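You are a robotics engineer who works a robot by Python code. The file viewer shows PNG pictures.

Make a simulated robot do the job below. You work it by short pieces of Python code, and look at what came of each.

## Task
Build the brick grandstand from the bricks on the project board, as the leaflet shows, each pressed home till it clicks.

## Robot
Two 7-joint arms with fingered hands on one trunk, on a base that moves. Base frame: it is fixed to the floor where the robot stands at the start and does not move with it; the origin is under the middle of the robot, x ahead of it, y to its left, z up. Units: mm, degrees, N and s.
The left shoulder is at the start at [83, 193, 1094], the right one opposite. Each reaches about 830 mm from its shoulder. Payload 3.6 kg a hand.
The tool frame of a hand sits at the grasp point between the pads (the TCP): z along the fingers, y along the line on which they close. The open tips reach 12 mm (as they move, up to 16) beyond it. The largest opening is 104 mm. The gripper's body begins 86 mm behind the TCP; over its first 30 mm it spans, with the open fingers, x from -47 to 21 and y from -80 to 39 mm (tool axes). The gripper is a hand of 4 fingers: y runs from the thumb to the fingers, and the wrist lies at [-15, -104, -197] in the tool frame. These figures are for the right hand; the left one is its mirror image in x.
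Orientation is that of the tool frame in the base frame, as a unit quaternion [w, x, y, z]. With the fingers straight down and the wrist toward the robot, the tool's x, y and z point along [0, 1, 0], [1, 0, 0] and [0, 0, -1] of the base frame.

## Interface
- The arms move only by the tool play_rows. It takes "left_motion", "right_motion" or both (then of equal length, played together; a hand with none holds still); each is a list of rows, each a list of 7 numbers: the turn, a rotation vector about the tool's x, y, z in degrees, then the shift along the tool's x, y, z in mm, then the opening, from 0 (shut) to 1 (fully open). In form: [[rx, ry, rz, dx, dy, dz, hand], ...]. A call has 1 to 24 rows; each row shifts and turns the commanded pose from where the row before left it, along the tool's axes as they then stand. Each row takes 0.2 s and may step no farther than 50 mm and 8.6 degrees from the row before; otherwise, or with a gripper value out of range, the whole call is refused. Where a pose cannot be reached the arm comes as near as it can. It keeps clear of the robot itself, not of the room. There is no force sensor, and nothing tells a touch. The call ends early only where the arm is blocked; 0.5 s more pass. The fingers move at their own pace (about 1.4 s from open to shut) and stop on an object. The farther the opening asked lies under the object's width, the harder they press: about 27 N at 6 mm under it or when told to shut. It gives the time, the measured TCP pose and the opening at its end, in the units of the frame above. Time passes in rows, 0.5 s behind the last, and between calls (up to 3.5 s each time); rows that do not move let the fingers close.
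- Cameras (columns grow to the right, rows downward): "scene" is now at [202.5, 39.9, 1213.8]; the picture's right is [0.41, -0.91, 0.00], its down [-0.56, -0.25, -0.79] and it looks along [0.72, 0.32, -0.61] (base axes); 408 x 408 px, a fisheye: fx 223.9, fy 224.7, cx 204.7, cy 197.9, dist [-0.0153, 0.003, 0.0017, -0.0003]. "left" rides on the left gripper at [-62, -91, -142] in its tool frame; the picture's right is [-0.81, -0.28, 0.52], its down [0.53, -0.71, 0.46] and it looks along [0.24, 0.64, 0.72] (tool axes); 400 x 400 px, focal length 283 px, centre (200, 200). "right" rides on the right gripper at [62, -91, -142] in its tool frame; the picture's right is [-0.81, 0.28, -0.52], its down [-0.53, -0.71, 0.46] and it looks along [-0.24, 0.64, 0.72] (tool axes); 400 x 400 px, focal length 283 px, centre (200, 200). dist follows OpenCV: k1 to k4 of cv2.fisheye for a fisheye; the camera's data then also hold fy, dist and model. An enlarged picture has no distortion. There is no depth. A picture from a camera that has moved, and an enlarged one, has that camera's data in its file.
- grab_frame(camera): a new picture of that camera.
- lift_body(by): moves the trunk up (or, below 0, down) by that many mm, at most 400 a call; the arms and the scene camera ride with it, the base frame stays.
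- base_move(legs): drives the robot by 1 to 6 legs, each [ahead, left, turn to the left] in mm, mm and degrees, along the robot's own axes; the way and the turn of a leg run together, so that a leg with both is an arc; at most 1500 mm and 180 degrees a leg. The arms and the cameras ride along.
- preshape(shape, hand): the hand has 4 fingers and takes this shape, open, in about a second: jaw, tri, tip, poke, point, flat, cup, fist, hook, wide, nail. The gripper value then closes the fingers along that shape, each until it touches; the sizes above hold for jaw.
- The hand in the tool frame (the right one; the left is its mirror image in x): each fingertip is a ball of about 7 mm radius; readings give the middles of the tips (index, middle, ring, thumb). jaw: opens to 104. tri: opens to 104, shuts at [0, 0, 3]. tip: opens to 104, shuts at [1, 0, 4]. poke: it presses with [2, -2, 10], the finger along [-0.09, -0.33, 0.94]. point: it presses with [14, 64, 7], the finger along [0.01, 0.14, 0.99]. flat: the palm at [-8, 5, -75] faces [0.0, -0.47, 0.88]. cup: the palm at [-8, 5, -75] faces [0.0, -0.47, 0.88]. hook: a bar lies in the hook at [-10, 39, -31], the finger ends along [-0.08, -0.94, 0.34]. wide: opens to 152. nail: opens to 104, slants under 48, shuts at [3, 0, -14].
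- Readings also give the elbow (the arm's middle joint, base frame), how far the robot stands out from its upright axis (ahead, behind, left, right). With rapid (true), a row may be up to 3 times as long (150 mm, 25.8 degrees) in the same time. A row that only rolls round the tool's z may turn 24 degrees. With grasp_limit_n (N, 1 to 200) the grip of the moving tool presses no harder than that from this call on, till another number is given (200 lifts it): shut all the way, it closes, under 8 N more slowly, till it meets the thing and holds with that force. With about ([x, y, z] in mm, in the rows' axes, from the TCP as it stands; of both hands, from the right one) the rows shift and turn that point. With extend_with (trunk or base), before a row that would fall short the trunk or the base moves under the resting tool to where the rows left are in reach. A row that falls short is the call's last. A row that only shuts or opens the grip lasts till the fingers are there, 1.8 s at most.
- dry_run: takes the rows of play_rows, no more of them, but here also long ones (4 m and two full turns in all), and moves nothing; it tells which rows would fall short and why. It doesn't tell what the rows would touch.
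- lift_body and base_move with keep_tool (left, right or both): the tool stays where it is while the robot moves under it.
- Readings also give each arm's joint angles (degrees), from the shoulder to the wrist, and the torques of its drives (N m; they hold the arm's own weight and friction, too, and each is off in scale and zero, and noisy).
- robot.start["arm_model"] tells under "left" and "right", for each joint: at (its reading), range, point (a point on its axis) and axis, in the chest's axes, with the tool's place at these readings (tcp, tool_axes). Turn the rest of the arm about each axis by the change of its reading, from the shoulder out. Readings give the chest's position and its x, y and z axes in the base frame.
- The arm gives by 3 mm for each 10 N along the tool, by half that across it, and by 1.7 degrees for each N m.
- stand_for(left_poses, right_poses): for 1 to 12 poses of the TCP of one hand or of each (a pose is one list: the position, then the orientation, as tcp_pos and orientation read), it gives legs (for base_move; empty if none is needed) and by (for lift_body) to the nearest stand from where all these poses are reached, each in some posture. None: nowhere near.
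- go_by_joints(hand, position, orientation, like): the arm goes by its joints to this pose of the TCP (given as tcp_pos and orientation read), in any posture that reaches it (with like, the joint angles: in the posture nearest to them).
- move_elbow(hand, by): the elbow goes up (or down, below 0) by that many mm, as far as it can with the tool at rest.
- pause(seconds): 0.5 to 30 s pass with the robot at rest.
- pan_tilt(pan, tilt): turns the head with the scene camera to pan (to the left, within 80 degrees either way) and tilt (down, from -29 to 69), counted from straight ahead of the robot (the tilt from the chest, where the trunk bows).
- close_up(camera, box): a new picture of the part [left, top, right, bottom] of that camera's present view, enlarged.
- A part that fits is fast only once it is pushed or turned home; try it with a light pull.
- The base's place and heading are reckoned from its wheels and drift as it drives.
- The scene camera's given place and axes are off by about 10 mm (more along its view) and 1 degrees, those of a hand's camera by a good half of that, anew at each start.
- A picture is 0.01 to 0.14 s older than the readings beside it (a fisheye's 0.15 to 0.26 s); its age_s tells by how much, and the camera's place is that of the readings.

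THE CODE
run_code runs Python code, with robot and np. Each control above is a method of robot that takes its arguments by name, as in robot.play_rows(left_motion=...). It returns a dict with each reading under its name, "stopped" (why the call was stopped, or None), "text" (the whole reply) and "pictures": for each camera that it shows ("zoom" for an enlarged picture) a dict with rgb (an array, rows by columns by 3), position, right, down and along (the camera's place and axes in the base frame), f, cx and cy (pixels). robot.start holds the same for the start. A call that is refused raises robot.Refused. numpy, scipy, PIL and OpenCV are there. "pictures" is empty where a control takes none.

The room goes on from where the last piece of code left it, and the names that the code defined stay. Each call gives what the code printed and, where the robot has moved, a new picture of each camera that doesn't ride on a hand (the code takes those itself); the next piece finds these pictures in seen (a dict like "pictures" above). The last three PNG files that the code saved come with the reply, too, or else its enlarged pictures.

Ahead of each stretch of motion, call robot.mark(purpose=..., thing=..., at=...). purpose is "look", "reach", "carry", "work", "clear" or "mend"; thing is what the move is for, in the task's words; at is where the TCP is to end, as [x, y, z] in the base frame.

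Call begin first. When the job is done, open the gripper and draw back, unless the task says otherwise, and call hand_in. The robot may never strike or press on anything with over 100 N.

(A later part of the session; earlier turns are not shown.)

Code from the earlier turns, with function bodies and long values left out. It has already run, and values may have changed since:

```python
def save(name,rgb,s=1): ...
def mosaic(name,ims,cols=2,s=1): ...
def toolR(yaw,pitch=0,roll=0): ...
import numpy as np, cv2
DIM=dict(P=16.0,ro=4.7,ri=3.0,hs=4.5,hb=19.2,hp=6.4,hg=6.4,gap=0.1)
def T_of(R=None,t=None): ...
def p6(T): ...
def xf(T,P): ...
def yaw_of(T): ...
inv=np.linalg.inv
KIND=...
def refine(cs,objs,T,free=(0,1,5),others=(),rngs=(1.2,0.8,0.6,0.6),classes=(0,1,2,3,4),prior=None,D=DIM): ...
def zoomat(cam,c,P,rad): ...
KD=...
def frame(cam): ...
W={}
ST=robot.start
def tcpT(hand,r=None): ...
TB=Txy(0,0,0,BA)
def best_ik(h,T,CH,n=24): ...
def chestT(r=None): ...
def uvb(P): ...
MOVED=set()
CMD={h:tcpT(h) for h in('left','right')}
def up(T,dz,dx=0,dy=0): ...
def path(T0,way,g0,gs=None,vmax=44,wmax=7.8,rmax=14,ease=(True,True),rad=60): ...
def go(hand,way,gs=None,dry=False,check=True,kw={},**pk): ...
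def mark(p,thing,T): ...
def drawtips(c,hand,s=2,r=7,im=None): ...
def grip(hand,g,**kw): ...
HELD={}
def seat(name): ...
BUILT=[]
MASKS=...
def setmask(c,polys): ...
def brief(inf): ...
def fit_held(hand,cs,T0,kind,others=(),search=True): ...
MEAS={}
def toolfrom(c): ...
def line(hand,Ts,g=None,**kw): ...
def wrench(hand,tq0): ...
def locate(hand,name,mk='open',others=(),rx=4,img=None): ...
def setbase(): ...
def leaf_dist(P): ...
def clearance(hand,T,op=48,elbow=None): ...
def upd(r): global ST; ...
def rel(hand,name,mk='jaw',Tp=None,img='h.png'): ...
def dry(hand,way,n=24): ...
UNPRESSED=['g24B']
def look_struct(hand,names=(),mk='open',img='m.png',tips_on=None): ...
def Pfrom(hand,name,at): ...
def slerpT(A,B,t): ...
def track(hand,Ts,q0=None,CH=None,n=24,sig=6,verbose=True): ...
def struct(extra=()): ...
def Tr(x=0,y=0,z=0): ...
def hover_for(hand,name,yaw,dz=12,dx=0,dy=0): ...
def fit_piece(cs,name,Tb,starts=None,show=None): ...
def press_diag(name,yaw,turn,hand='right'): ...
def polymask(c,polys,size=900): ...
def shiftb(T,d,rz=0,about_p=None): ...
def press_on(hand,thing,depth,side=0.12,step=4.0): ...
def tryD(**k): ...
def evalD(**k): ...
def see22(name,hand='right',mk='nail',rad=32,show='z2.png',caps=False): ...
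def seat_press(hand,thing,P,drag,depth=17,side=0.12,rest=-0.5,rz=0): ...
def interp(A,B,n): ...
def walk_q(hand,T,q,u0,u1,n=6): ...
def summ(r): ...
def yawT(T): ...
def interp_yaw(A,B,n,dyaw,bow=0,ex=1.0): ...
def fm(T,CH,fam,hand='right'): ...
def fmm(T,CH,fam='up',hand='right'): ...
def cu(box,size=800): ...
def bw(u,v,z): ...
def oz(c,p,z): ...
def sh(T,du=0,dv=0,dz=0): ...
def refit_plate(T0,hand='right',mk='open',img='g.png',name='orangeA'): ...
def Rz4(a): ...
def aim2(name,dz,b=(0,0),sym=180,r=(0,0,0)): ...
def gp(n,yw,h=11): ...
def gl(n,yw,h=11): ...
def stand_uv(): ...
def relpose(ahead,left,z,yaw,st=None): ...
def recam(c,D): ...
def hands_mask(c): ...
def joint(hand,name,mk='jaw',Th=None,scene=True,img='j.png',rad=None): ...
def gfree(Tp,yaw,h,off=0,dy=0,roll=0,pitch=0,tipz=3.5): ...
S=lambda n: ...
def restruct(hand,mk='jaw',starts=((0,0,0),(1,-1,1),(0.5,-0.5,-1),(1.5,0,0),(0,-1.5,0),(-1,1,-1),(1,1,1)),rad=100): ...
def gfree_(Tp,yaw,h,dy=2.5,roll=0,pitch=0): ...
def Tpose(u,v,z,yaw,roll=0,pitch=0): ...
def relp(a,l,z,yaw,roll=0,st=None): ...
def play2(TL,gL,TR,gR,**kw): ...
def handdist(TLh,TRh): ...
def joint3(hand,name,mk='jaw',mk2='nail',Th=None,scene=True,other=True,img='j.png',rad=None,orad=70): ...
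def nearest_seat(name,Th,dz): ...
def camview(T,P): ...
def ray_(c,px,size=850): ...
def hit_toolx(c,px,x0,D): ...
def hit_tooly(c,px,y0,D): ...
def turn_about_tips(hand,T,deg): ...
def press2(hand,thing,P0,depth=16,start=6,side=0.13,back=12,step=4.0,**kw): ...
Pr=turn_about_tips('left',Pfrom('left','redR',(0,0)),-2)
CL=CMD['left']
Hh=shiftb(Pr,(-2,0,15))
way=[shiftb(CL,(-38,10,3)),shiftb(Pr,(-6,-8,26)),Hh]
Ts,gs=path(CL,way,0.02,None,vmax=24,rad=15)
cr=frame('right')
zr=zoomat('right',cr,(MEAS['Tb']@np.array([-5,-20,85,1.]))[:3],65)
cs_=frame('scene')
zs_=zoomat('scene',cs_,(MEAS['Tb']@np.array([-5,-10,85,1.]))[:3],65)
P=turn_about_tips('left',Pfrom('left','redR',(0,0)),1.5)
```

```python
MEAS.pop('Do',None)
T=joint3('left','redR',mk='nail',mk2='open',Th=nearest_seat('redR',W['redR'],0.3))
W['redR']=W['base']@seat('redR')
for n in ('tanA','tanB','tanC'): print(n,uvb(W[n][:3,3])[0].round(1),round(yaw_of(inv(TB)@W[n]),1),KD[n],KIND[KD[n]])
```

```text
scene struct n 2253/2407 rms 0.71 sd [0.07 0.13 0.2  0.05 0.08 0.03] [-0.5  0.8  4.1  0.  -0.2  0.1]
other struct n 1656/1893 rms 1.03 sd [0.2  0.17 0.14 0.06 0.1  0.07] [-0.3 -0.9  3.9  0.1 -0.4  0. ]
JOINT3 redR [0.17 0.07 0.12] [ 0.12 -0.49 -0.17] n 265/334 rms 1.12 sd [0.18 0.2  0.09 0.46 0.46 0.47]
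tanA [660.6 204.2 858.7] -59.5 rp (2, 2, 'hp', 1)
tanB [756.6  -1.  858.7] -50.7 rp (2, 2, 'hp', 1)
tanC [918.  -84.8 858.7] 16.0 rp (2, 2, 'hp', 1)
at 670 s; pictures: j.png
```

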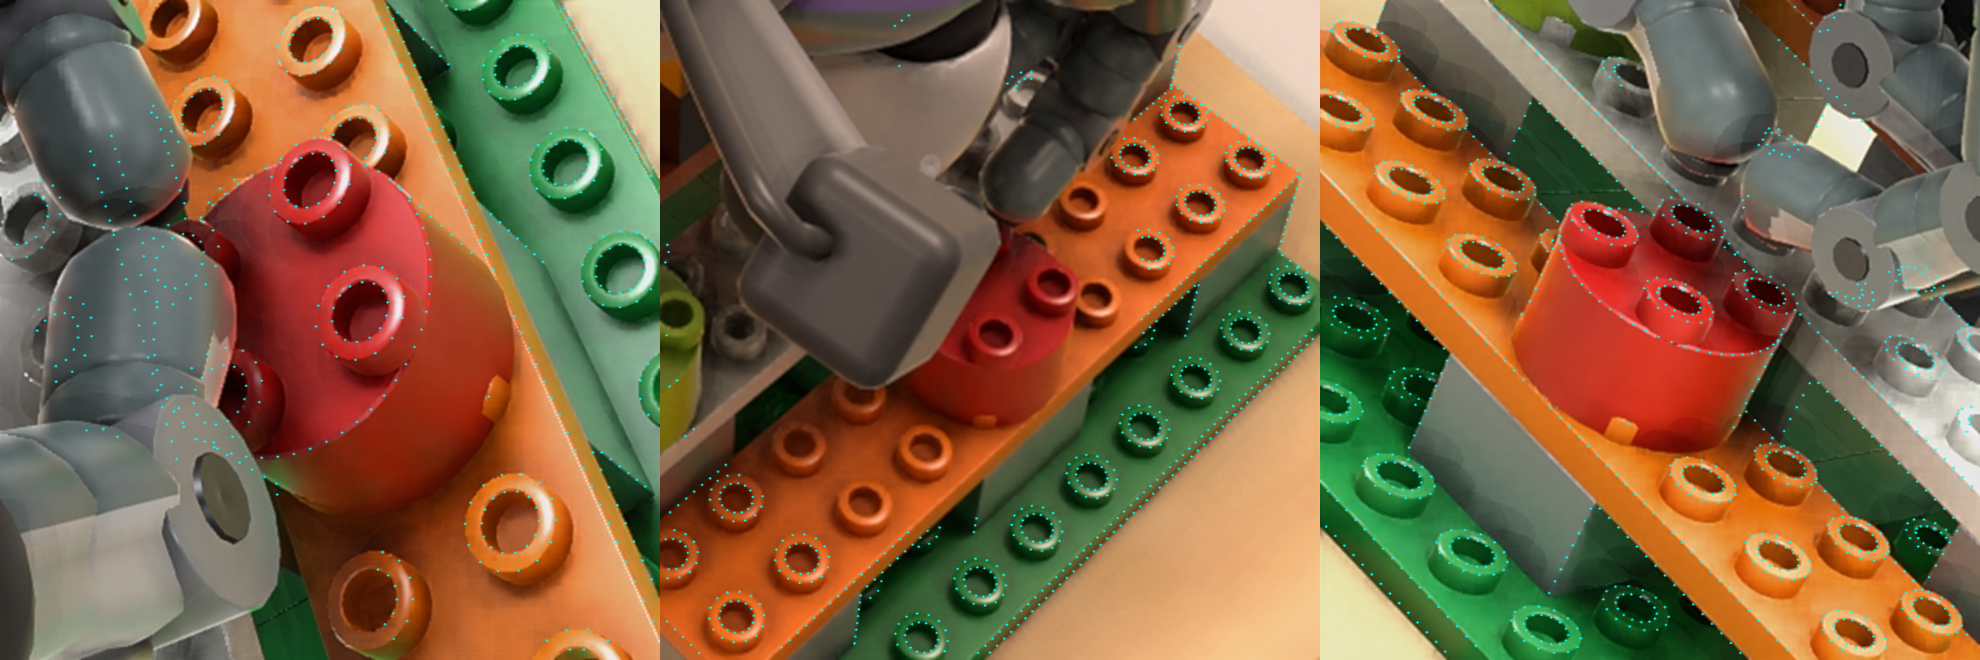

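```python
def nail_caps(hand,yt,zt=None):
    zt=(-15.5+(yt-7)*0.25) if zt is None else zt; m=np.array([1 if hand=='left' else -1,1,1])
    ch={'index':[((-3,yt,zt),7.3),((-3.5,yt+18,zt-5),8),((-4.5,yt*.6+38,-38),9.5),((-8,30,-80),11)],
        'middle':[((8.8,-3.7,-47.5),7.3),((9.5,6,-32),8),((12,32,-30),9),((10,30,-80),11)],
        'ring':[((25,-6.7,-56),7),((27,5,-39),8.5),((31,31,-35),9.5),((30,28,-82),11)],
        'thumb':[((-2,-yt-1,zt-1.5),8.3),((-1,-yt-22,zt-7),10.5),((0,-yt*.5-42,-55),12.5),((3,-58,-100),22)]}
    P=[];R=[];N=[]
    for n,c in ch.items():
        for k,((a,ra),(b,rb)) in enumerate(zip(c[:-1],c[1:])):
            for t in np.linspace(0,1,7): P.append((np.array(a)*(1-t)+np.array(b)*t)*m); R.append(ra*(1-t)+rb*t); N.append(n+str(k))
    return np.array(P),np.array(R),N
def build_sdf(X,names):
    best=np.full(len(X),1e3); who=np.array(['']*len(X),object)
    for n in names:
        S=seat(n); k=KIND[KD[n]]; Y=xf(inv(S),X); h=DIM[k[2]]
        a,b=k[0]*8,k[1]*8
        if n in('lime','purple','redR','tanA','tanB','tanC'): dxy=np.hypot(Y[:,0],Y[:,1])-16; dxy0=np.maximum(dxy,0)
        else:
            q=np.abs(Y[:,:2])-[a,b]; dxy=np.hypot(*np.maximum(q,0).T)+np.minimum(q.max(1),0); dxy0=np.maximum(dxy,0)
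        dz=np.maximum(Y[:,2]-h,-Y[:,2]); d=np.hypot(dxy0,np.maximum(dz,0))+np.minimum(np.maximum(dxy,dz),0)
        sx=np.clip(np.round((Y[:,0]+a-8)/16),0,k[0]-1)*16-a+8; sy=np.clip(np.round((Y[:,1]+b-8)/16),0,k[1]-1)*16-b+8
        ds=np.hypot(np.maximum(np.hypot(Y[:,0]-sx,Y[:,1]-sy)-4.65,0),np.maximum(np.maximum(Y[:,2]-h-4.1,h-Y[:,2]),0))
        d=np.minimum(d,ds); w=d<best; best[w]=d[w]; who[w]=n
    return best,who
print({n:(KIND[KD[n]],round(yaw_of(seat(n)))) for n in ('yellow','white','orangeA')})
def nail_pose_plate(hand,name,rel,h,yt,roll=0,pitch=-2):
    P,R,N=nail_caps(hand,yt); mid=(P[0]+P[63])/2; Rm=toolR(rel,pitch,roll)
    return T_of(Rm,seat(name)[:3,3]+[0,0,h]-Rm@mid),P,R,N
def nail_clear(hand,name,rel,h,yt,roll=0,extra=(),skip=()):
    T,P,R,N=nail_pose_plate(hand,name,rel,h,yt,roll); d,who=build_sdf(xf(T,P),[n for n in list(BUILT)+list(extra) if n not in skip]); d=d-R; out={}
    for i in np.argsort(d):
        if (N[i][:-1],who[i]) not in out: out[(N[i][:-1],who[i])]=round(float(d[i]),1)
        if len(out)>=3: break
    return out
for name,under in (('tanA','redR'),('tanB','lime'),('tanC','purple')):
    for rel_ in (-45,-135):
        for roll in (0,10,18):
            print(name,rel_,roll,nail_clear('left',name,rel_,3.6+8,26,roll,skip=(under,)))
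print('right')
for roll in (0,-10): print('tanB',45,roll,nail_clear('right','tanB',45,11.6,26,roll,skip=('lime',)))
```

```text
{'yellow': ((4, 2, 'hb', 0), 90), 'white': ((10, 2, 'hp', 0), 90), 'orangeA': ((10, 2, 'hp', 0), 90)}
tanA -45 0 {('ring', 'black'): -6.9, ('ring', 'yellow'): -6.5, ('index', 'white'): 0.9}
tanA -45 10 {('ring', 'yellow'): -3.5, ('index', 'white'): 0.8, ('index', 'purple'): 4.6}
tanA -45 18 {('ring', 'yellow'): -0.3, ('index', 'white'): 0.7, ('index', 'purple'): 3.3}
tanA -135 0 {('thumb', 'yellow'): -5.2, ('thumb', 'black'): -1.1, ('thumb', 'white'): -0.5}
tanA -135 10 {('thumb', 'white'): -0.4, ('thumb', 'black'): 2.7, ('thumb', 'yellow'): 2.8}
tanA -135 18 {('thumb', 'white'): -0.4, ('thumb', 'lime'): 1.7, ('thumb', 'yellow'): 6.8}
tanB -45 0 {('index', 'yellow'): -13.7, ('index', 'black'): -8.0, ('index', 'orangeA'): 0.9}
tanB -45 10 {('index', 'yellow'): -15.6, ('index', 'black'): -8.8, ('index', 'orangeA'): 0.8}
tanB -45 18 {('index', 'yellow'): -16.5, ('index', 'black'): -9.3, ('index', 'orangeA'): 0.7}
tanB -135 0 {('ring', 'yellow'): -5.2, ('thumb', 'orangeA'): 1.7, ('middle', 'yellow'): 13.0}
tanB -135 10 {('ring', 'yellow'): 0.9, ('thumb', 'orangeA'): 1.8, ('middle', 'yellow'): 16.7}
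tanB -135 18 {('thumb', 'orangeA'): 1.8, ('ring', 'yellow'): 6.5, ('middle', 'yellow'): 19.9}
tanC -45 0 {('index', 'orangeA'): 3.6, ('ring', 'yellow'): 5.4, ('middle', 'yellow'): 17.4}
tanC -45 10 {('index', 'orangeA'): 3.6, ('ring', 'yellow'): 10.4, ('thumb', 'white'): 19.2}
tanC -45 18 {('index', 'orangeA'): 3.5, ('ring', 'yellow'): 14.6, ('thumb', 'white'): 19.2}
tanC -135 0 {('thumb', 'yellow'): -14.7, ('thumb', 'black'): -11.2, ('thumb', 'orangeA'): -0.5}
tanC -135 10 {('thumb', 'yellow'): -15.6, ('thumb', 'black'): -11.7, ('thumb', 'orangeA'): -0.4}
tanC -135 18 {('thumb', 'yellow'): -17.3, ('thumb', 'black'): -12.2, ('thumb', 'orangeA'): -0.4}
right
tanB 45 0 {('index', 'orangeA'): 3.6, ('ring', 'yellow'): 5.4, ('middle', 'yellow'): 17.4}
tanB 45 -10 {('index', 'orangeA'): 3.6, ('ring', 'yellow'): 10.4, ('thumb', 'white'): 19.2}
at 670 s; pictures: none, as the robot has not moved
```

```python
for name,under,ex in (('tanA','redR',()),('tanB','lime',('tanA',)),('tanC','purple',('tanA','tanB'))):
    for rel_,yt in ((-45,11.5),(-90,7.5),(-135,11.5),(-180,7.5)):
        print('press',name,rel_,nail_clear('left',name,rel_,6.4+4.1+7-3,yt,0,extra=ex,skip=(under,)))
print(nail_clear('left','tanB',-135,11.6,26,16,extra=('tanA',),skip=('lime',)),nail_clear('left','tanA',-135,11.6,26,13,skip=('redR',)))
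def nail_grasp(Tp,yaw,h,roll=0,pitch=-2,yt=23,hand='left'):
    P,R,N=nail_caps(hand,yt); mid=(P[0]+P[63])/2; Rm=TB[:3,:3]@toolR(yaw,pitch,roll)
    return T_of(Rm,Tp[:3,3]+[0,0,h]-Rm@mid)
def leafclear_nail(T,yt=28):
    P,R,N=nail_caps('left',yt); d=leaf_dist(xf(T,P))[0]-R; i=d.argmin(); return round(d[i]),N[i]
for n,yw,roll in (('tanA',-104.5,13),('tanB',-5.7,16),('tanB',-5.7,0),('tanC',-29,0),('tanC',-29,5)):
    G=nail_grasp(W[n],yw,8,roll); b=best_ik('left',G,chestT(),n=60)
    Ts,gs=path(CMD['left'],[up(CMD['left'],80),sh(G,-30,-20,120),G],0.1,None); r=track('left',Ts,verbose=False)
    print(n,yw,roll,round(b[0]),summ(r),r[-1][3].round(),r[-1][4].round(),leafclear_nail(G),clearance('left',G,op=42,elbow=bw(*r[-1][4])))
```

```text
press tanA -45 {('ring', 'black'): -7.0, ('ring', 'yellow'): -6.5, ('middle', 'black'): 6.1}
press tanA -90 {('ring', 'yellow'): 4.8, ('ring', 'black'): 5.0, ('middle', 'purple'): 13.1}
press tanA -135 {('thumb', 'yellow'): -3.5, ('thumb', 'white'): 4.5, ('thumb', 'black'): 6.2}
press tanA -180 {('thumb', 'yellow'): -12.5, ('thumb', 'black'): -1.4, ('thumb', 'white'): 4.5}
press tanB -45 {('index', 'yellow'): -9.0, ('index', 'black'): 4.5, ('index', 'orangeA'): 7.0}
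press tanB -90 {('ring', 'yellow'): -8.3, ('middle', 'yellow'): -7.5, ('index', 'yellow'): 8.5}
press tanB -135 {('ring', 'yellow'): -5.1, ('thumb', 'orangeA'): 4.9, ('middle', 'yellow'): 13.0}
press tanB -180 {('thumb', 'orangeA'): 4.5, ('ring', 'yellow'): 9.0, ('middle', 'yellow'): 17.6}
press tanC -45 {('ring', 'yellow'): 5.3, ('index', 'orangeA'): 7.0, ('middle', 'yellow'): 17.4}
press tanC -90 {('thumb', 'yellow'): 2.3, ('thumb', 'black'): 5.8, ('thumb', 'orangeA'): 13.2}
press tanC -135 {('thumb', 'yellow'): -7.5, ('thumb', 'black'): 1.8, ('thumb', 'orangeA'): 4.5}
press tanC -180 {('thumb', 'orangeA'): 4.5, ('index', 'orangeA'): 20.5, ('thumb', 'yellow'): 22.4}
{('thumb', 'orangeA'): 1.8, ('ring', 'yellow'): 5.1, ('middle', 'yellow'): 19.1} {('thumb', 'white'): -0.4, ('thumb', 'lime'): 2.4, ('thumb', 'black'): 3.8}
tanA -104.5 13 28 m 3 step 19 err 0.0 [  92.  106.  -95.  116.  131.  -40. -100.] [ 461.  460. 1194.] (27, 'thumb0') {'panel': (29, 'thumb'), 'strut': (34, 'finger'), 'wall': (321, 'forearm')}
tanB -5.7 16 21 m 16 step 10 err 0.0 [ 121.   49. -118.  115.   42.  -85.   98.] [ 655.  239. 1169.] (44, 'ring0') {'panel': (39, 'palm'), 'strut': (116, 'palm'), 'wall': (214, 'finger')}
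tanB -5.7 0 24 m 13 step 7 err 0.0 [ 78.  60. -67. 120.  29. -84.  84.] [ 606.  313. 1064.] (33, 'ring0') {'panel': (15, 'palm'), 'strut': (94, 'palm'), 'wall': (214, 'finger')}
tanC -29 0 65 m 32 step 6 err 0.0 [ 75.  27. -26.  69.  29. -67.  15.] [610. 164. 996.] (125, 'thumb2') {'panel': (-12, 'forearm'), 'strut': (50, 'forearm'), 'wall': (49, 'ring')}
tanC -29 5 63 m 30 step 6 err 0.0 [ 74.  25. -26.  70.  23. -69.  14.] [607. 155. 992.] (128, 'thumb2') {'panel': (0, 'forearm'), 'strut': (61, 'forearm'), 'wall': (50, 'ring')}
at 670 s; pictures: none, as the robot has not moved
```

```python
G=nail_grasp(W['tanA'],-104.5,8,13); CL=CMD['left']
Hv=sh(G,-10,0,30)
way=[shiftb(CL,(-5,0,48)),Tpose(590,-100,990,-112,4),Tpose(630,110,960,-112,11),Hv]
Ts,gs=path(CL,way,0.02,None); r=track('left',Ts+[G]); print(len(Ts),[leafclear_nail(T)[0] for T in Ts],[clearance('left',T,op=42,elbow=bw(*o[4]))['panel'][0] for T,o in zip(Ts,r)])
dry('left',way+[G]);
```

```text
m 33 step 2 err 0.0 [ 98.  21. -76. 111.  53. -69.  33.] [ 639.   97. 1073.]
  m 27 step 8 err 0.0 [103.  30. -74. 117.  65. -68.  25.] [ 655.  139. 1105.]
  m 20 step 12 err 0.0 [115.  47. -85. 124.  85. -56.   4.] [ 657.  230. 1161.]
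  m 16 step 9 err 0.0 [ 97.  61. -64. 128.  94. -66. -19.] [ 627.  305. 1122.]
  m 11 step 9 err 0.0 [ 81.  79. -49. 133. 101. -62. -35.] [ 571.  387. 1136.]
  m 12 step 14 err 0.0 [ 77.  99. -56. 132. 116. -51. -61.] [ 502.  441. 1200.]
  m 18 step 10 err 0.0 [ 83. 109. -76. 126. 126. -44. -84.] [ 457.  458. 1218.]
  m 23 step 4 err 0.0 [ 88. 110. -87. 121. 130. -43. -95.] [ 446.  463. 1212.]
  m 28 step 4 err 0.0 [  89.  106.  -92.  116.  132.  -40. -101.] [ 463.  459. 1198.]
  m 28 step 4 err 0.0 [  89.  106.  -92.  116.  132.  -40. -101.] [ 463.  459. 1198.]
  min margin 11, max step 14, max err 0.0
16 [345, 343, 311, 273, 236, 200, 168, 141, 123, 113, 103, 89, 72, 59, 51, 48] [109, 111, 113, 124, 142, 138, 150, 145, 121, 107, 96, 81, 63, 50, 43, 40]
every row is in reach
left fingertips at the last pose, as now bent (base frame): [[564.0, 395.0, 867.0], [568.0, 409.0, 902.0], [583.0, 413.0, 913.0], [564.0, 413.0, 868.0]]
at 670 s; pictures: scene
```

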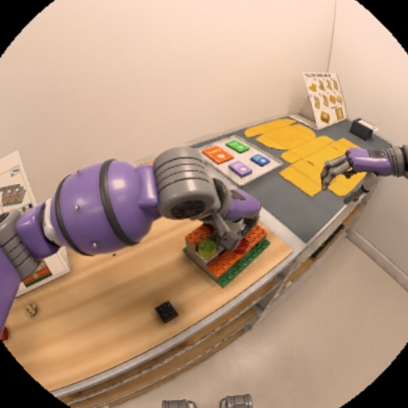

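```python
mark('reach','tan round plate',G)
go('left',way,[0.02,0.3,0.40,0.40],kw=dict(grasp_limit_n=20))
print(ST['left_fingertips'],ST['left_grip_width'])
T=locate('left','tanA',mk='open',rx=8,img='l.png')
c0=frame('left'); save('a.png',cv2.resize(drawtips(c0,'left') if 0 else c0['rgb'],(900,900),interpolation=cv2.INTER_CUBIC))
```

```text
16 rows: every row is in reach
left t 673.6 uv [655.44 200.74 883.8 ] meas-cmd(tool) [ 0.04  1.12  1.62 -0.4  -0.21  0.32] w 40.8 q [86.2, 109.8, -86.5, 119.2, 133.0, -42.1, -98.2] elb [ 450.  461. 1215.] chest z 1179.9
[[-1.2, 28.2, -12.6], [7.8, -3.8, -47.6], [25.7, -6.9, -55.0], [-0.8, -29.7, -15.6]] 40.8
tanA vs map [-0.45 -2.06 -1.27  0.    0.   -0.17] score 0.55 n 140/169 rms 0.89 sd [0.95 0.1  0.97 0.54]
at 674 s; pictures: scene, l.png, a.png
```

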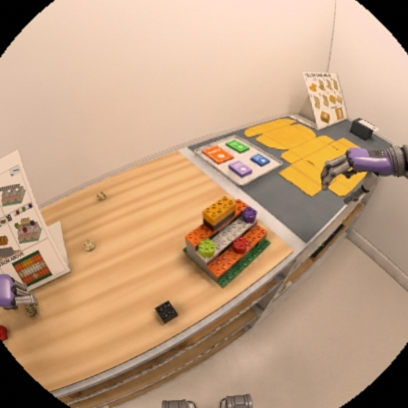

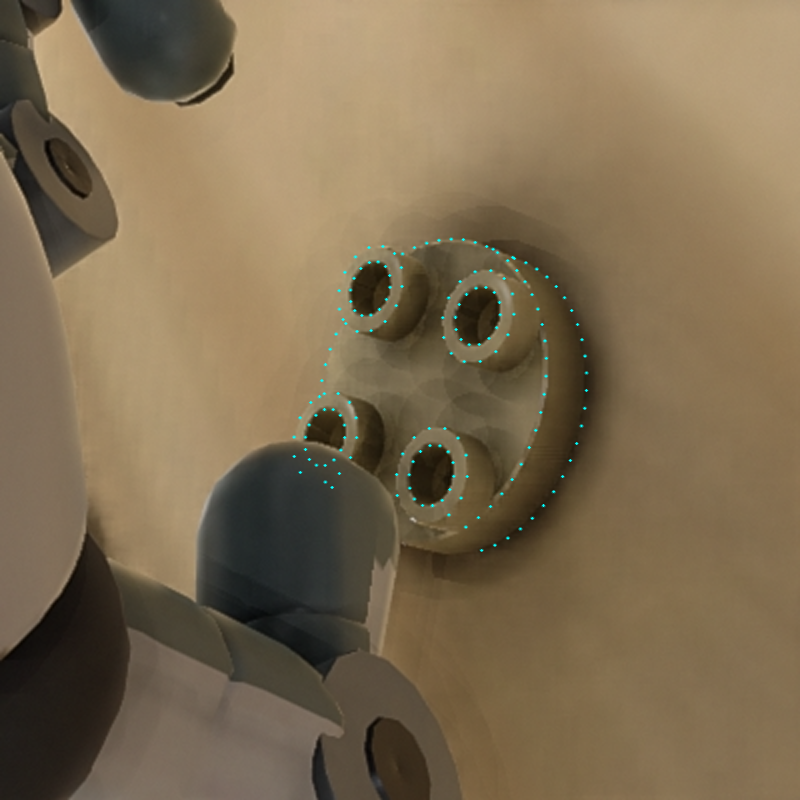

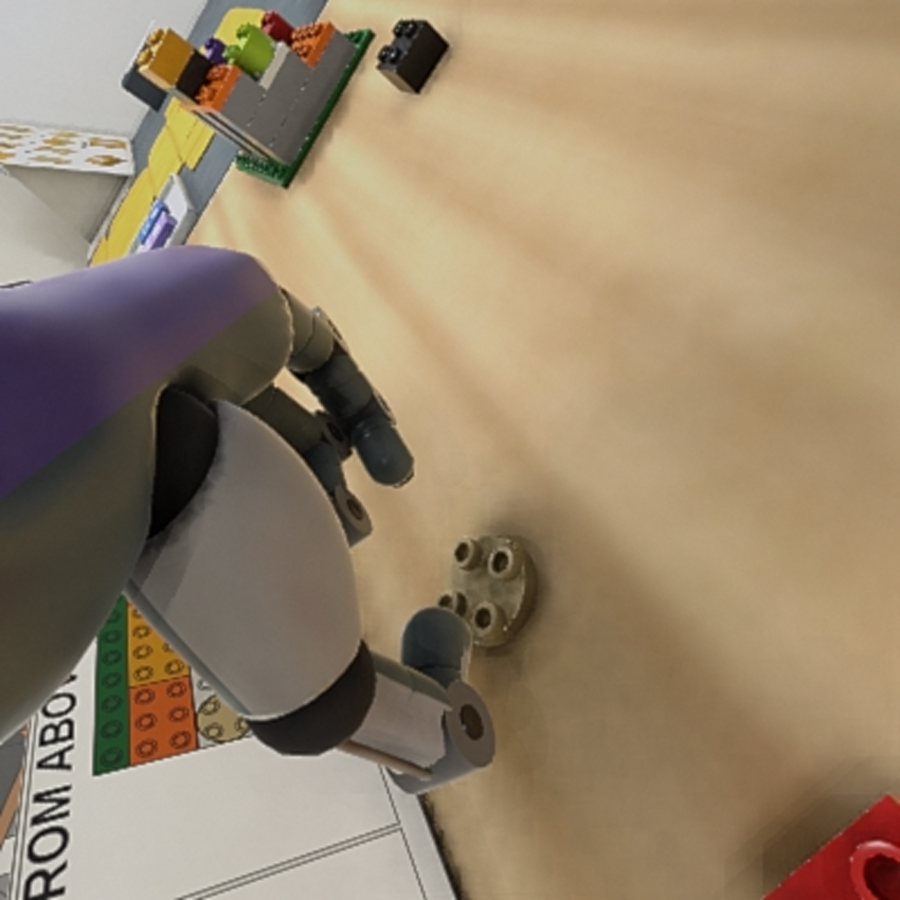

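```python
W['tanA']=T
def nail_grasp(Tp,yaw,h,roll=0,pitch=-2,mid=(-1.5,-0.6,-14.3),hand='left'):
    Rm=TB[:3,:3]@toolR(yaw,pitch,roll); m=np.array(mid)*[1 if hand=='left' else -1,1,1]
    return T_of(Rm,Tp[:3,3]+[0,0,h]-Rm@m)
ya=yaw_of(inv(TB)@W['tanA'])-45; print(ya)
G=nail_grasp(W['tanA'],ya,8.8,13)
mark('reach','tan round plate',G)
tq0=np.array(ST['left_joint torques'],float)
go('left',[up(G,10),G],[0.38,0.38],vmax=11,check=False)
print(wrench('left',tq0)[0].round(1))
Th,H=rel('left','tanA',mk='open',Tp=W['tanA'])
```

```text
-104.63915963646794
left t 675.3 uv [666.19 200.8  853.5 ] meas-cmd(tool) [ 3.5  -0.39 -0.09  0.32 -0.07  0.15] w 40.1 q [85.2, 105.6, -90.0, 115.4, 133.2, -38.6, -101.4] elb [ 469.  456. 1199.] chest z 1179.9
[ 0.4  0.4 -3.1]
tanA n 131/143 rms 1.01 sd [1.06 0.17 0.8  0.86 0.98 0.82] uv [659.2 202.4 858.5] tilt [  0.27   0.26 -59.82] 
 tips in piece [[19.9, -18.8, 10.4], [-1.8, 4.5, 43.5], [-19.2, 20.1, 9.0]] w 40.1 tips [[-1.1, 26.7, -14.5], [7.8, -3.8, -47.6], [-1.3, -28.4, -15.2]] tq [2.1, 7.42, 3.62, 0.44, 0.22, 0.16, 0.14]
at 675 s; pictures: scene, h.png
```

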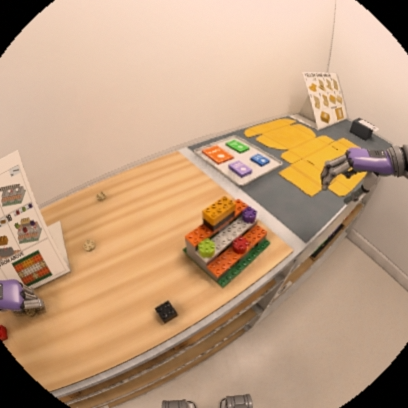

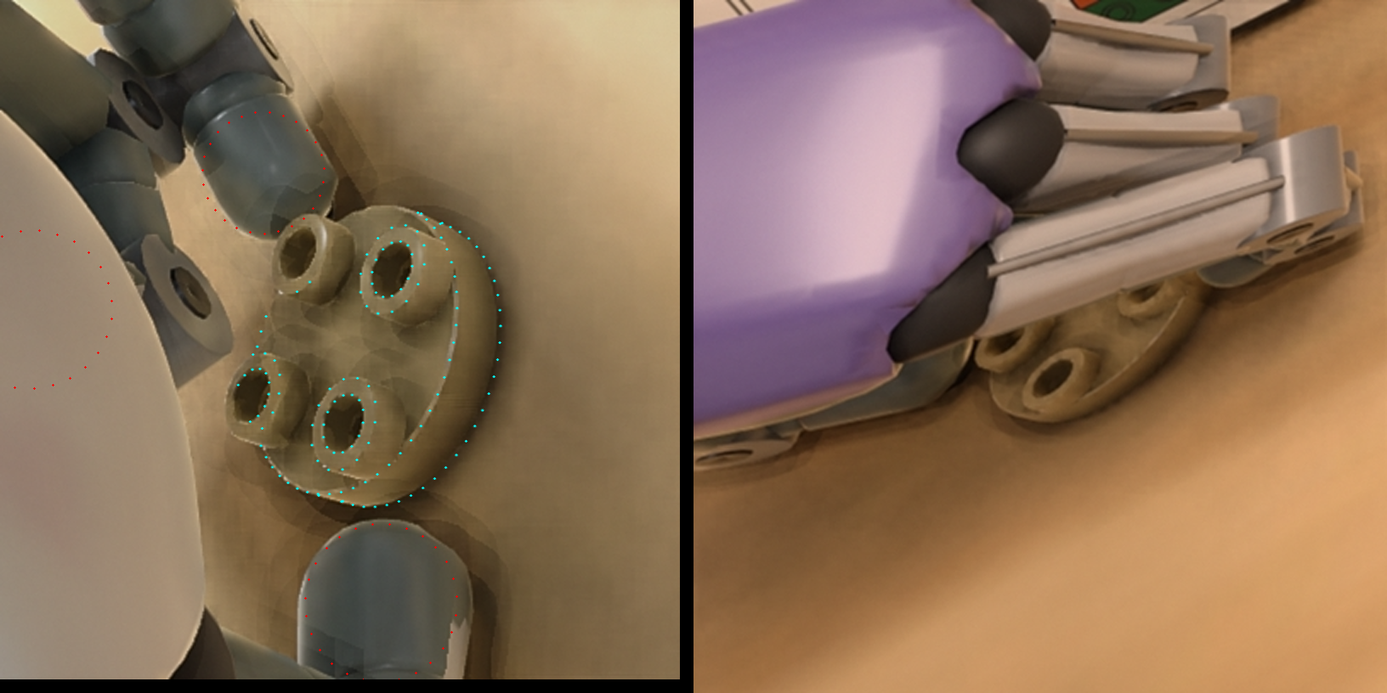

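```python
C=CMD['left']; d=Th[:3,:3]@np.array([-0.5,-0.5,0]); G2=Tr(d[0],d[1],-1.8)@C
line('left',[G2],quiet=True); print(wrench('left',tq0)[0].round(1))
grip('left',0,grasp_limit_n=4)
upd(robot.pause(seconds=0.5)); print(ST['left_grip_width'],ST['left_fingertips'])
Th,H=rel('left','tanA','nail',Tp=Th,img='g.png'); HELD['left']=('tanA',H); MOVED.add('tanA')
```

```text
[ 1.4 -0.4 -6.5]
grip 31.4 [[-1.9, 20.2, -14.0], [7.8, -3.8, -47.6], [25.7, -6.9, -55.0], [-1.2, -24.5, -14.6]] None
28.0 [[-2.3, 18.8, -13.8], [7.7, -2.5, -49.6], [25.1, -6.6, -58.0], [-1.4, -23.6, -16.5]]
tanA n 128/156 rms 0.93 sd [1.21 0.18 0.91 0.87 0.77 0.78] uv [659.6 206.5 857.6] tilt [  0.2    0.12 -60.86] 
 tips in piece [[15.2, -14.8, 9.8], [0.2, 2.0, 46.2], [-15.1, 15.0, 11.2]] w 28.0 tips [[-2.3, 18.8, -13.8], [7.7, -2.5, -49.6], [-1.4, -23.6, -16.5]] tq [1.43, 6.41, 2.69, 0.51, 0.28, 0.2, 0.08]
at 677 s; pictures: scene, g.png
```

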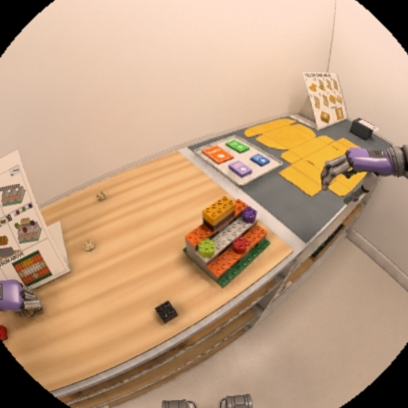

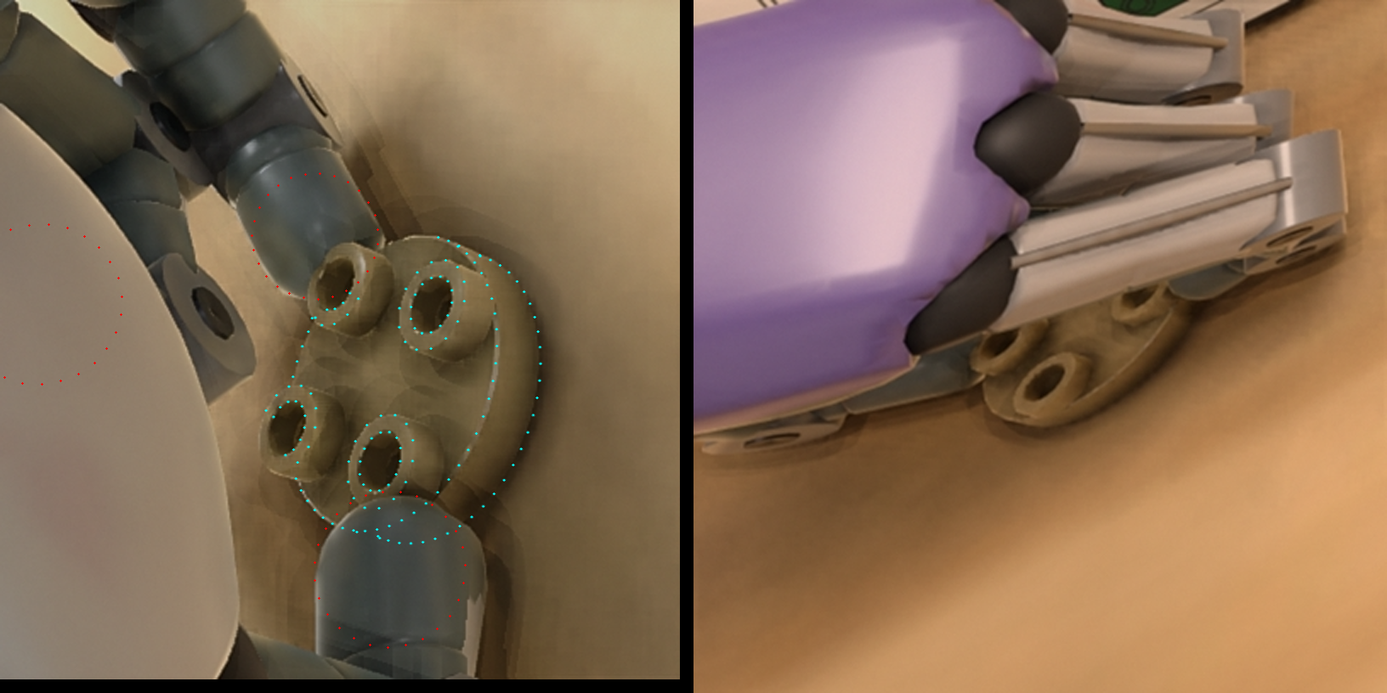

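```python
C0=CMD['left']; mark('carry','tan round plate',up(C0,22))
line('left',[up(C0,z) for z in (1,2.2,4,8,14,22)])
print(ST['left_fingertips'])
Th,H=rel('left','tanA','nail',Tp=tcpT('left')@H); HELD['left']=('tanA',H)
```

```text
left t 678.6 uv [664.   201.83 871.7 ] meas-cmd(tool) [ 1.43 -0.89  1.47  0.11 -0.07  0.01] w 26.3 q [85.5, 107.7, -87.2, 117.0, 132.7, -41.0, -99.0] elb [ 456.  461. 1207.] chest z 1179.9
[[-2.0, 20.2, -13.6], [7.9, -2.8, -53.9], [23.9, -6.1, -61.0], [-1.8, -22.1, -15.1]]
tanA n 134/162 rms 0.82 sd [1.06 0.2  0.82 0.88 0.73 0.83] uv [658.4 203.8 875. ] tilt [ -1.04   0.12 -59.21] 
 tips in piece [[14.9, -14.8, 11.2], [-1.4, 2.4, 52.3], [-14.7, 15.5, 12.1]] w 26.3 tips [[-2.0, 20.2, -13.6], [7.9, -2.8, -53.9], [-1.8, -22.1, -15.1]] tq [3.03, 8.51, 4.13, 0.1, 0.83, 0.15, 0.11]
at 679 s; pictures: scene, h.png
```

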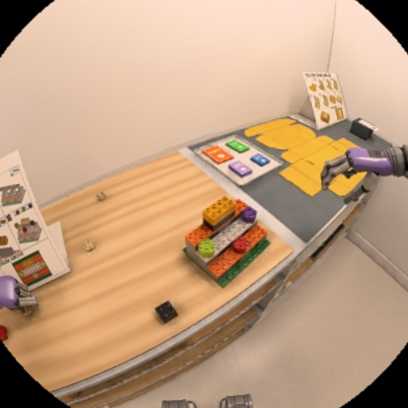

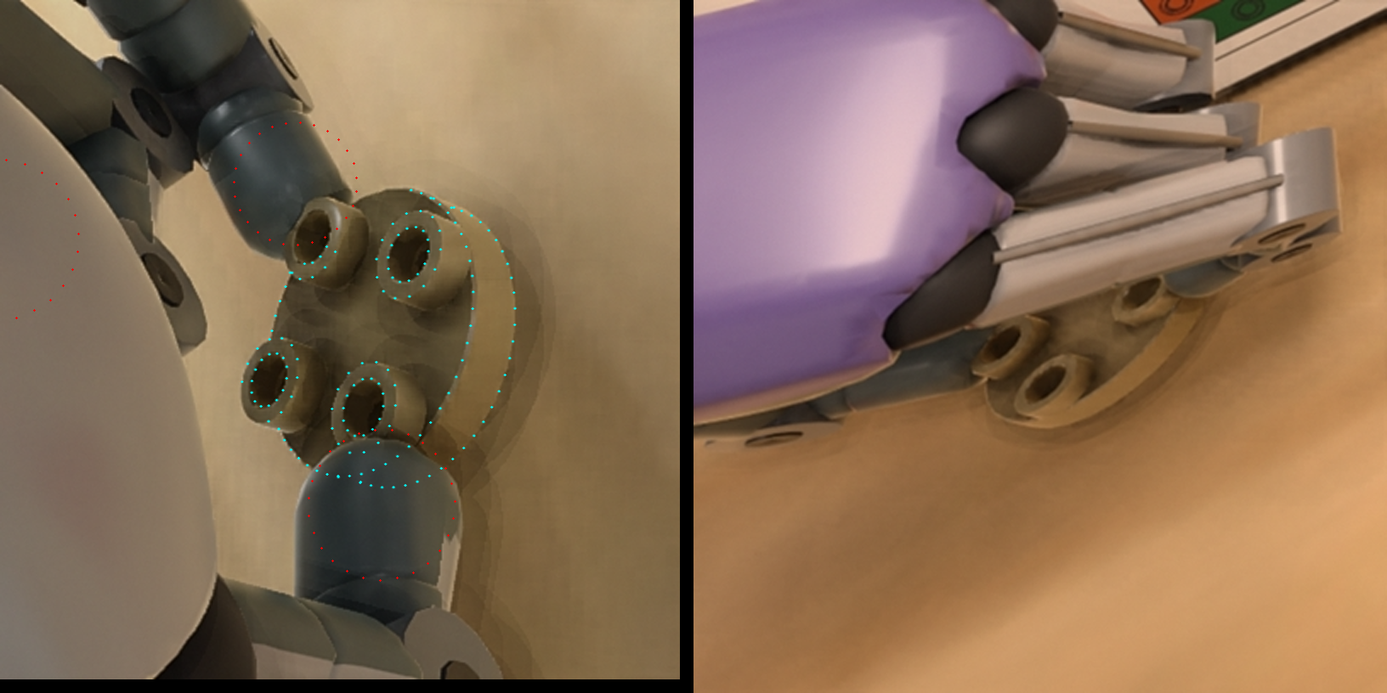

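```python
def path_clear(hand,Ts,yt,H=None,extra=()):
    P,R,N=nail_caps(hand,yt,zt=-14.0); out=[]
    for T in Ts:
        X=xf(inv(W['base'])@T,P); d,who=build_sdf(X,list(BUILT)+list(extra)); d=d-R; i=d.argmin(); s='%.0f %s/%s'%(d[i],N[i],who[i])
        if H is not None:
            a=np.radians(np.arange(0,360,20)); Q=xf(inv(W['base'])@T@H,np.c_[16*np.cos(a),16*np.sin(a),0*a]); s+=' p%.0f'%build_sdf(Q,list(BUILT)+list(extra))[0].min()
        out.append(s)
    return out
Th2,H2=rel('left','tanA','nail',Tp=tcpT('left')@H); print(p6(inv(H)@H2))
Ht=hover_for('left','tanA',-129,dz=19,dx=-7); print(yawT(Ht),uvb(Ht[:3,3]))
CL=CMD['left']
way=[Tpose(620,120,895,-118,13),Tpose(560,-60,935,-127,13),shiftb(Ht,(-45,55,28)),shiftb(Ht,(-12,6,10)),Ht]
Ts,gs=path(CL,way,0,None,vmax=30,wmax=5); r=track('left',Ts); print(len(Ts)); print(path_clear('left',Ts[-12:],22,H)); print(min(handdist(T,CMD['right']) for T in Ts))
dry('left',way);
```

```text
tanA n 134/163 rms 0.81 sd [1.01 0.19 0.81 0.87 0.71 0.73] uv [658.3 204.  875.1] tilt [ -1.02   0.16 -59.38] 
 tips in piece [[15.1, -14.7, 11.0], [-1.2, 2.4, 52.2], [-14.6, 15.4, 11.9]] w 26.3 tips [[-2.0, 20.2, -13.6], [7.9, -2.8, -53.9], [-1.8, -22.1, -15.1]] tq [3.03, 8.51, 4.13, 0.1, 0.83, 0.15, 0.11]
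[-0.22 -0.01  0.18 -0.    0.05 -0.17]
-129.57342858342778 [[ 526.62 -286.95  924.22]]
  m 25 step 2 err 0.0 [ 84. 108. -85. 119. 132. -40. -98.] [ 459.  459. 1210.]
  m 18 step 5 err 0.0 [ 80. 105. -78. 126. 124. -41. -90.] [ 475.  453. 1208.]
  m 13 step 7 err 0.0 [ 72.  99. -65. 131. 115. -42. -77.] [ 503.  440. 1196.]
  m 9 step 8 err 0.0 [ 75.  90. -62. 135. 103. -47. -60.] [ 535.  421. 1162.]
  m 7 step 6 err 0.0 [ 88.  78. -69. 137.  95. -52. -46.] [ 575.  383. 1134.]
  m 8 step 6 err 0.0 [ 97.  67. -76. 136.  89. -54. -35.] [ 613.  331. 1124.]
  m 10 step 6 err 0.0 [104.  55. -83. 134.  83. -53. -24.] [ 642.  272. 1127.]
  m 14 step 6 err 0.0 [112.  43. -90. 130.  80. -50. -14.] [ 660.  209. 1145.]
  m 21 step 6 err 0.0 [113.  32. -90. 123.  77. -51.  -9.] [ 662.  147. 1145.]
  m 33 step 7 err 0.0 [111.  24. -89. 111.  79. -51. -15.] [ 655.  104. 1136.]
  m 40 step 2 err 0.0 [108.  22. -87. 104.  81. -52. -22.] [ 650.   94. 1118.]
  m 41 step 1 err 0.0 [108.  22. -88. 103.  82. -51. -23.] [ 650.   94. 1119.]
  min margin 7, max step 8, max err 0.0
22
['102 ring1/orangeA p127', '82 ring1/lime p103', '66 ring1/lime p80', '55 ring1/lime p60', '55 ring1/lime p45', '51 thumb0/lime p40', '45 thumb0/lime p44', '37 thumb0/lime p49', '24 thumb0/lime p32', '17 thumb0/lime p24', '15 thumb0/lime p18', '12 thumb1/yellow p15']
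136.41308075444633
every row is in reach
left fingertips at the last pose, as now bent (base frame): [[582.0, -119.0, 935.0], [591.0, -98.0, 976.0], [606.0, -100.0, 987.0], [597.0, -80.0, 936.0]]
at 679 s; pictures: scene, h.png
```

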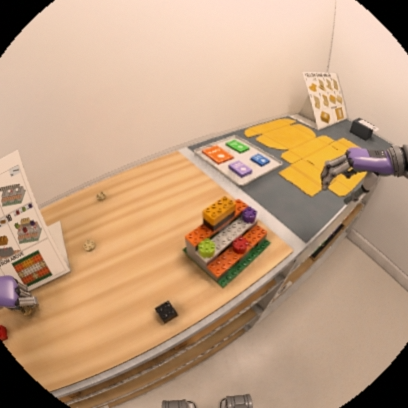

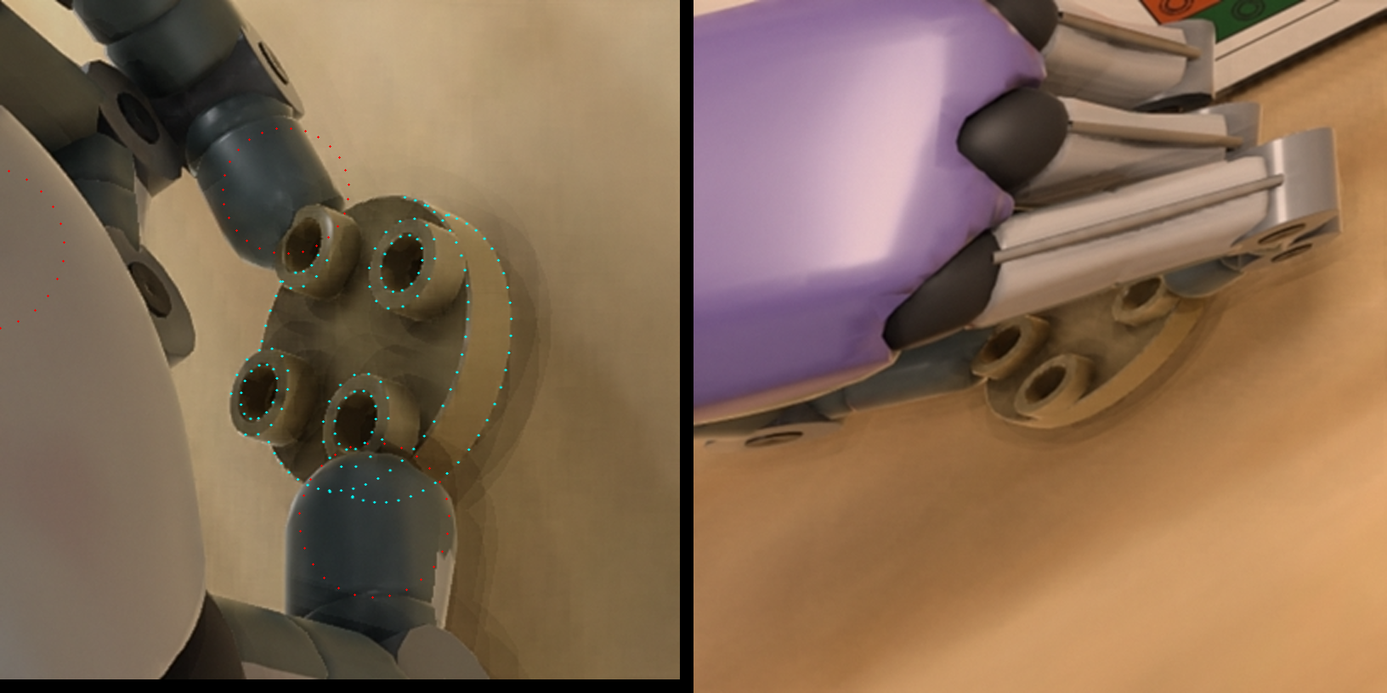

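```python
way=[Tpose(650,110,895,-120,13),Tpose(600,-70,940,-130,13),shiftb(Ht,(-22,60,32)),shiftb(Ht,(-6,8,12)),Ht]
Ts,gs=path(CL,way,0,None,vmax=30,wmax=5); r=track('left',Ts,verbose=False); print(len(Ts),summ(r)); pc=path_clear('left',Ts[-12:],22,H); print(pc)
assert min(float(s.split()[0]) for s in pc)>9
mark('carry','tan round plate',Ht)
go('left',way,None,vmax=30,wmax=5)
print(ST['left_fingertips'])
def meas_tan(name,H,mk='nail',hand='left',first=False):
    c0=frame(hand); Tt=toolfrom(c0); MEAS.update(Tt=Tt,cmd=CMD[hand].copy()); Th=Tt@H
    zb=setmask(zoomat(hand,c0,W['base'][:3,3]+[0,0,45],100),MASKS[mk]); best=None
    for s in ([(0,0,0),(3,0,0),(-3,0,0),(0,3,0),(0,-3,0),(0,0,3),(0,0,-3)] if first else [(0,0,0),(1.5,0,0),(-1.5,0,0),(0,1.5,0),(0,-1.5,0)]):
        T,i=refine([zb],struct(),W['base']@Tr(*s),free=(0,1,2,3,4,5),others=[(KD[name],Th)],rngs=(3,2,1.5,1.0,0.8,0.6))
        if best is None or i['n']>best[1]['n']: best=(T,i)
    Tb=best[0]; print('struct',brief(best[1]),p6(inv(W['base'])@Tb)); MEAS['Tb']=Tb; MEAS['Th']=Th; setbase()
    MEAS.pop('Ds',None); MEAS.pop('Do',None)
    z1=setmask(zoomat(hand,c0,Th[:3,3]+[0,0,6],28),MASKS[mk][:1]); T1,i1=fit_held(hand,[z1],Th,KD[name]); print('hand cam only',p6(inv(Th)@T1),brief(i1))
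    T=joint3(hand,name,mk=mk,mk2='open',Th=Th,rad=27)
    Hn=inv(Tt)@T; print('moved in hand',p6(inv(H)@Hn),'tips in piece',xf(inv(Hn),ST[hand+'_fingertips'])[[0,3]].round(1).tolist())
    if hand in HELD: HELD[hand]=(name,Hn)
    return Hn
H=meas_tan('tanA',H,first=True)
```

```text
21 m 17 step 7 err 0.0
['106 ring1/orangeA p131', '86 ring1/orangeA p106', '70 ring1/orangeA p83', '53 index0/lime p61', '43 index0/lime p42', '40 index0/lime p29', '37 thumb0/lime p28', '33 thumb0/lime p33', '24 thumb0/lime p34', '17 thumb0/lime p26', '15 thumb1/yellow p19', '12 thumb1/yellow p15']
21 rows: every row is in reach
left t 683.3 uv [ 529.8  -288.23  920.8 ] meas-cmd(tool) [ 2.4  -1.1   4.07 -0.   -0.06 -0.02] w 25.8 q [101.2, 21.4, -80.5, 102.0, 78.3, -56.5, -25.3] elb [ 643.   97. 1089.] chest z 1181.3
[[-1.8, 18.7, -14.0], [7.9, -2.8, -53.9], [25.5, -6.1, -62.4], [-1.8, -22.1, -15.1]]
struct n 1183/1452 rms 1.14 sd [0.1  0.14 0.1  0.09 0.07 0.07] [-0.13 -2.91  0.56  0.13 -0.03  0.11]
hand cam only [-1.42  0.09  0.35 -0.08  1.68 -1.04] n 135/164 rms 0.74 sd [0.96 0.17 0.76 0.8  0.69 0.69]
scene struct n 2729/3175 rms 0.87 sd [0.1  0.19 0.3  0.06 0.08 0.05] [-0.3  3.9  3.6  0.   0.1  0. ]
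other struct n 1829/2101 rms 1.07 sd [0.19 0.16 0.12 0.06 0.09 0.07] [-0.1  2.2  3.1  0.   0.1 -0.1]
JOINT3 tanA [-5.95  2.51 16.22] [ 0.9   0.89 -1.52] n 320/399 rms 1.36 sd [0.16 0.15 0.13 0.69 0.59 0.59]
moved in hand [-1.67  0.25  0.89 -0.79  1.2  -1.54] tips in piece [[15.7, -13.6, 10.9], [-13.7, 14.7, 11.1]]
at 683 s; pictures: scene, j.png
```

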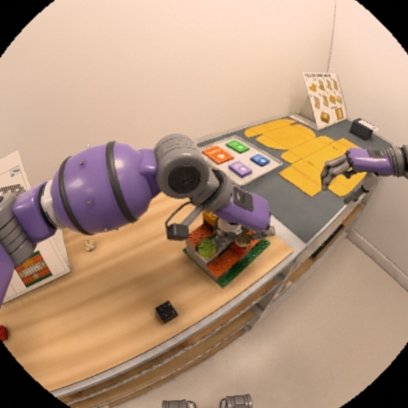

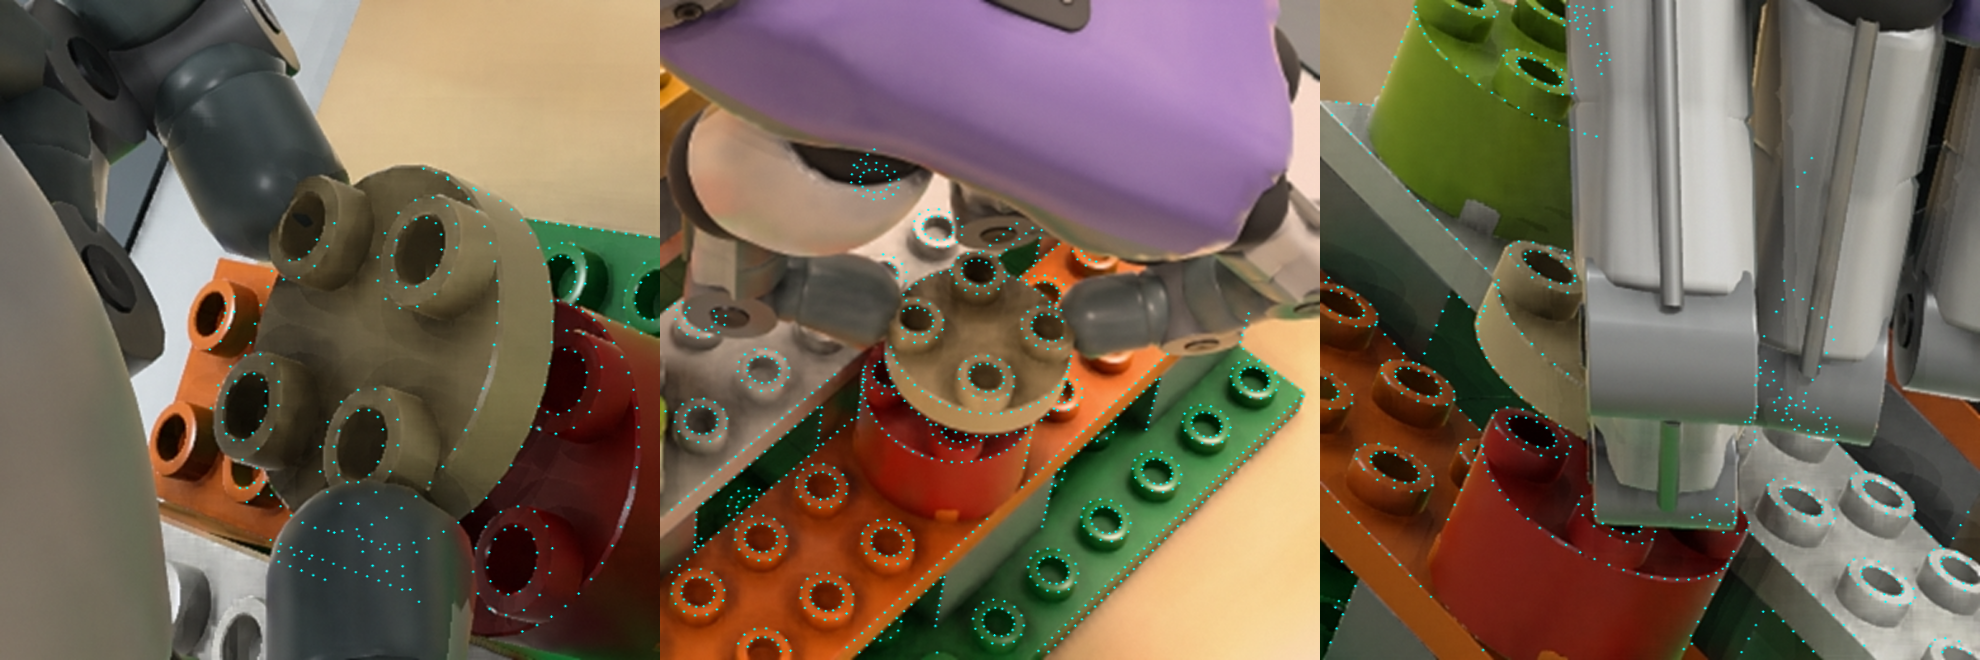

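```python
A=aim2('tanA',6.2,b=(0,0),sym=90)
print(path_clear('left',[A,up(A,-3)],21,H))
mark('carry','tan round plate',A)
line('left',[slerpT(CMD['left'],A,t) for t in (.35,.7,.93,1)])
H=meas_tan('tanA',H)
```

```text
['8 thumb0/lime p5', '6 thumb0/redR p2']
left t 684.3 uv [ 535.7  -289.84  913.2 ] meas-cmd(tool) [ 2.55 -0.84  1.78 -0.03 -0.43  0.1 ] w 26.7 q [100.3, 21.7, -81.1, 101.9, 75.5, -55.3, -24.1] elb [ 643.   98. 1089.] chest z 1181.3
struct n 1198/1432 rms 1.18 sd [0.09 0.13 0.09 0.09 0.06 0.07] [ 1.8   1.82  0.89  0.13 -0.15 -0.03]
hand cam only [ 0.02 -0.17 -0.29  0.54  1.15  0.03] n 135/164 rms 0.87 sd [1.05 0.18 0.81 0.84 0.68 0.72]
scene struct n 2776/3225 rms 0.89 sd [0.09 0.19 0.29 0.06 0.09 0.05] [-2.3  2.1  2.9  0.   0.2  0. ]
other struct n 1728/1984 rms 1.07 sd [0.2  0.16 0.13 0.06 0.1  0.07] [-1.9  0.3  2.4  0.   0.1 -0.1]
JOINT3 tanA [-0.58  0.66  7.35] [ 1.08 -0.1  -0.03] n 344/399 rms 1.05 sd [0.14 0.12 0.11 0.56 0.49 0.49]
moved in hand [-0.54 -0.01  0.26  0.33  0.88  0.02] tips in piece [[16.1, -13.5, 10.9], [-13.3, 14.8, 10.6]]
at 684 s; pictures: scene, j.png
```

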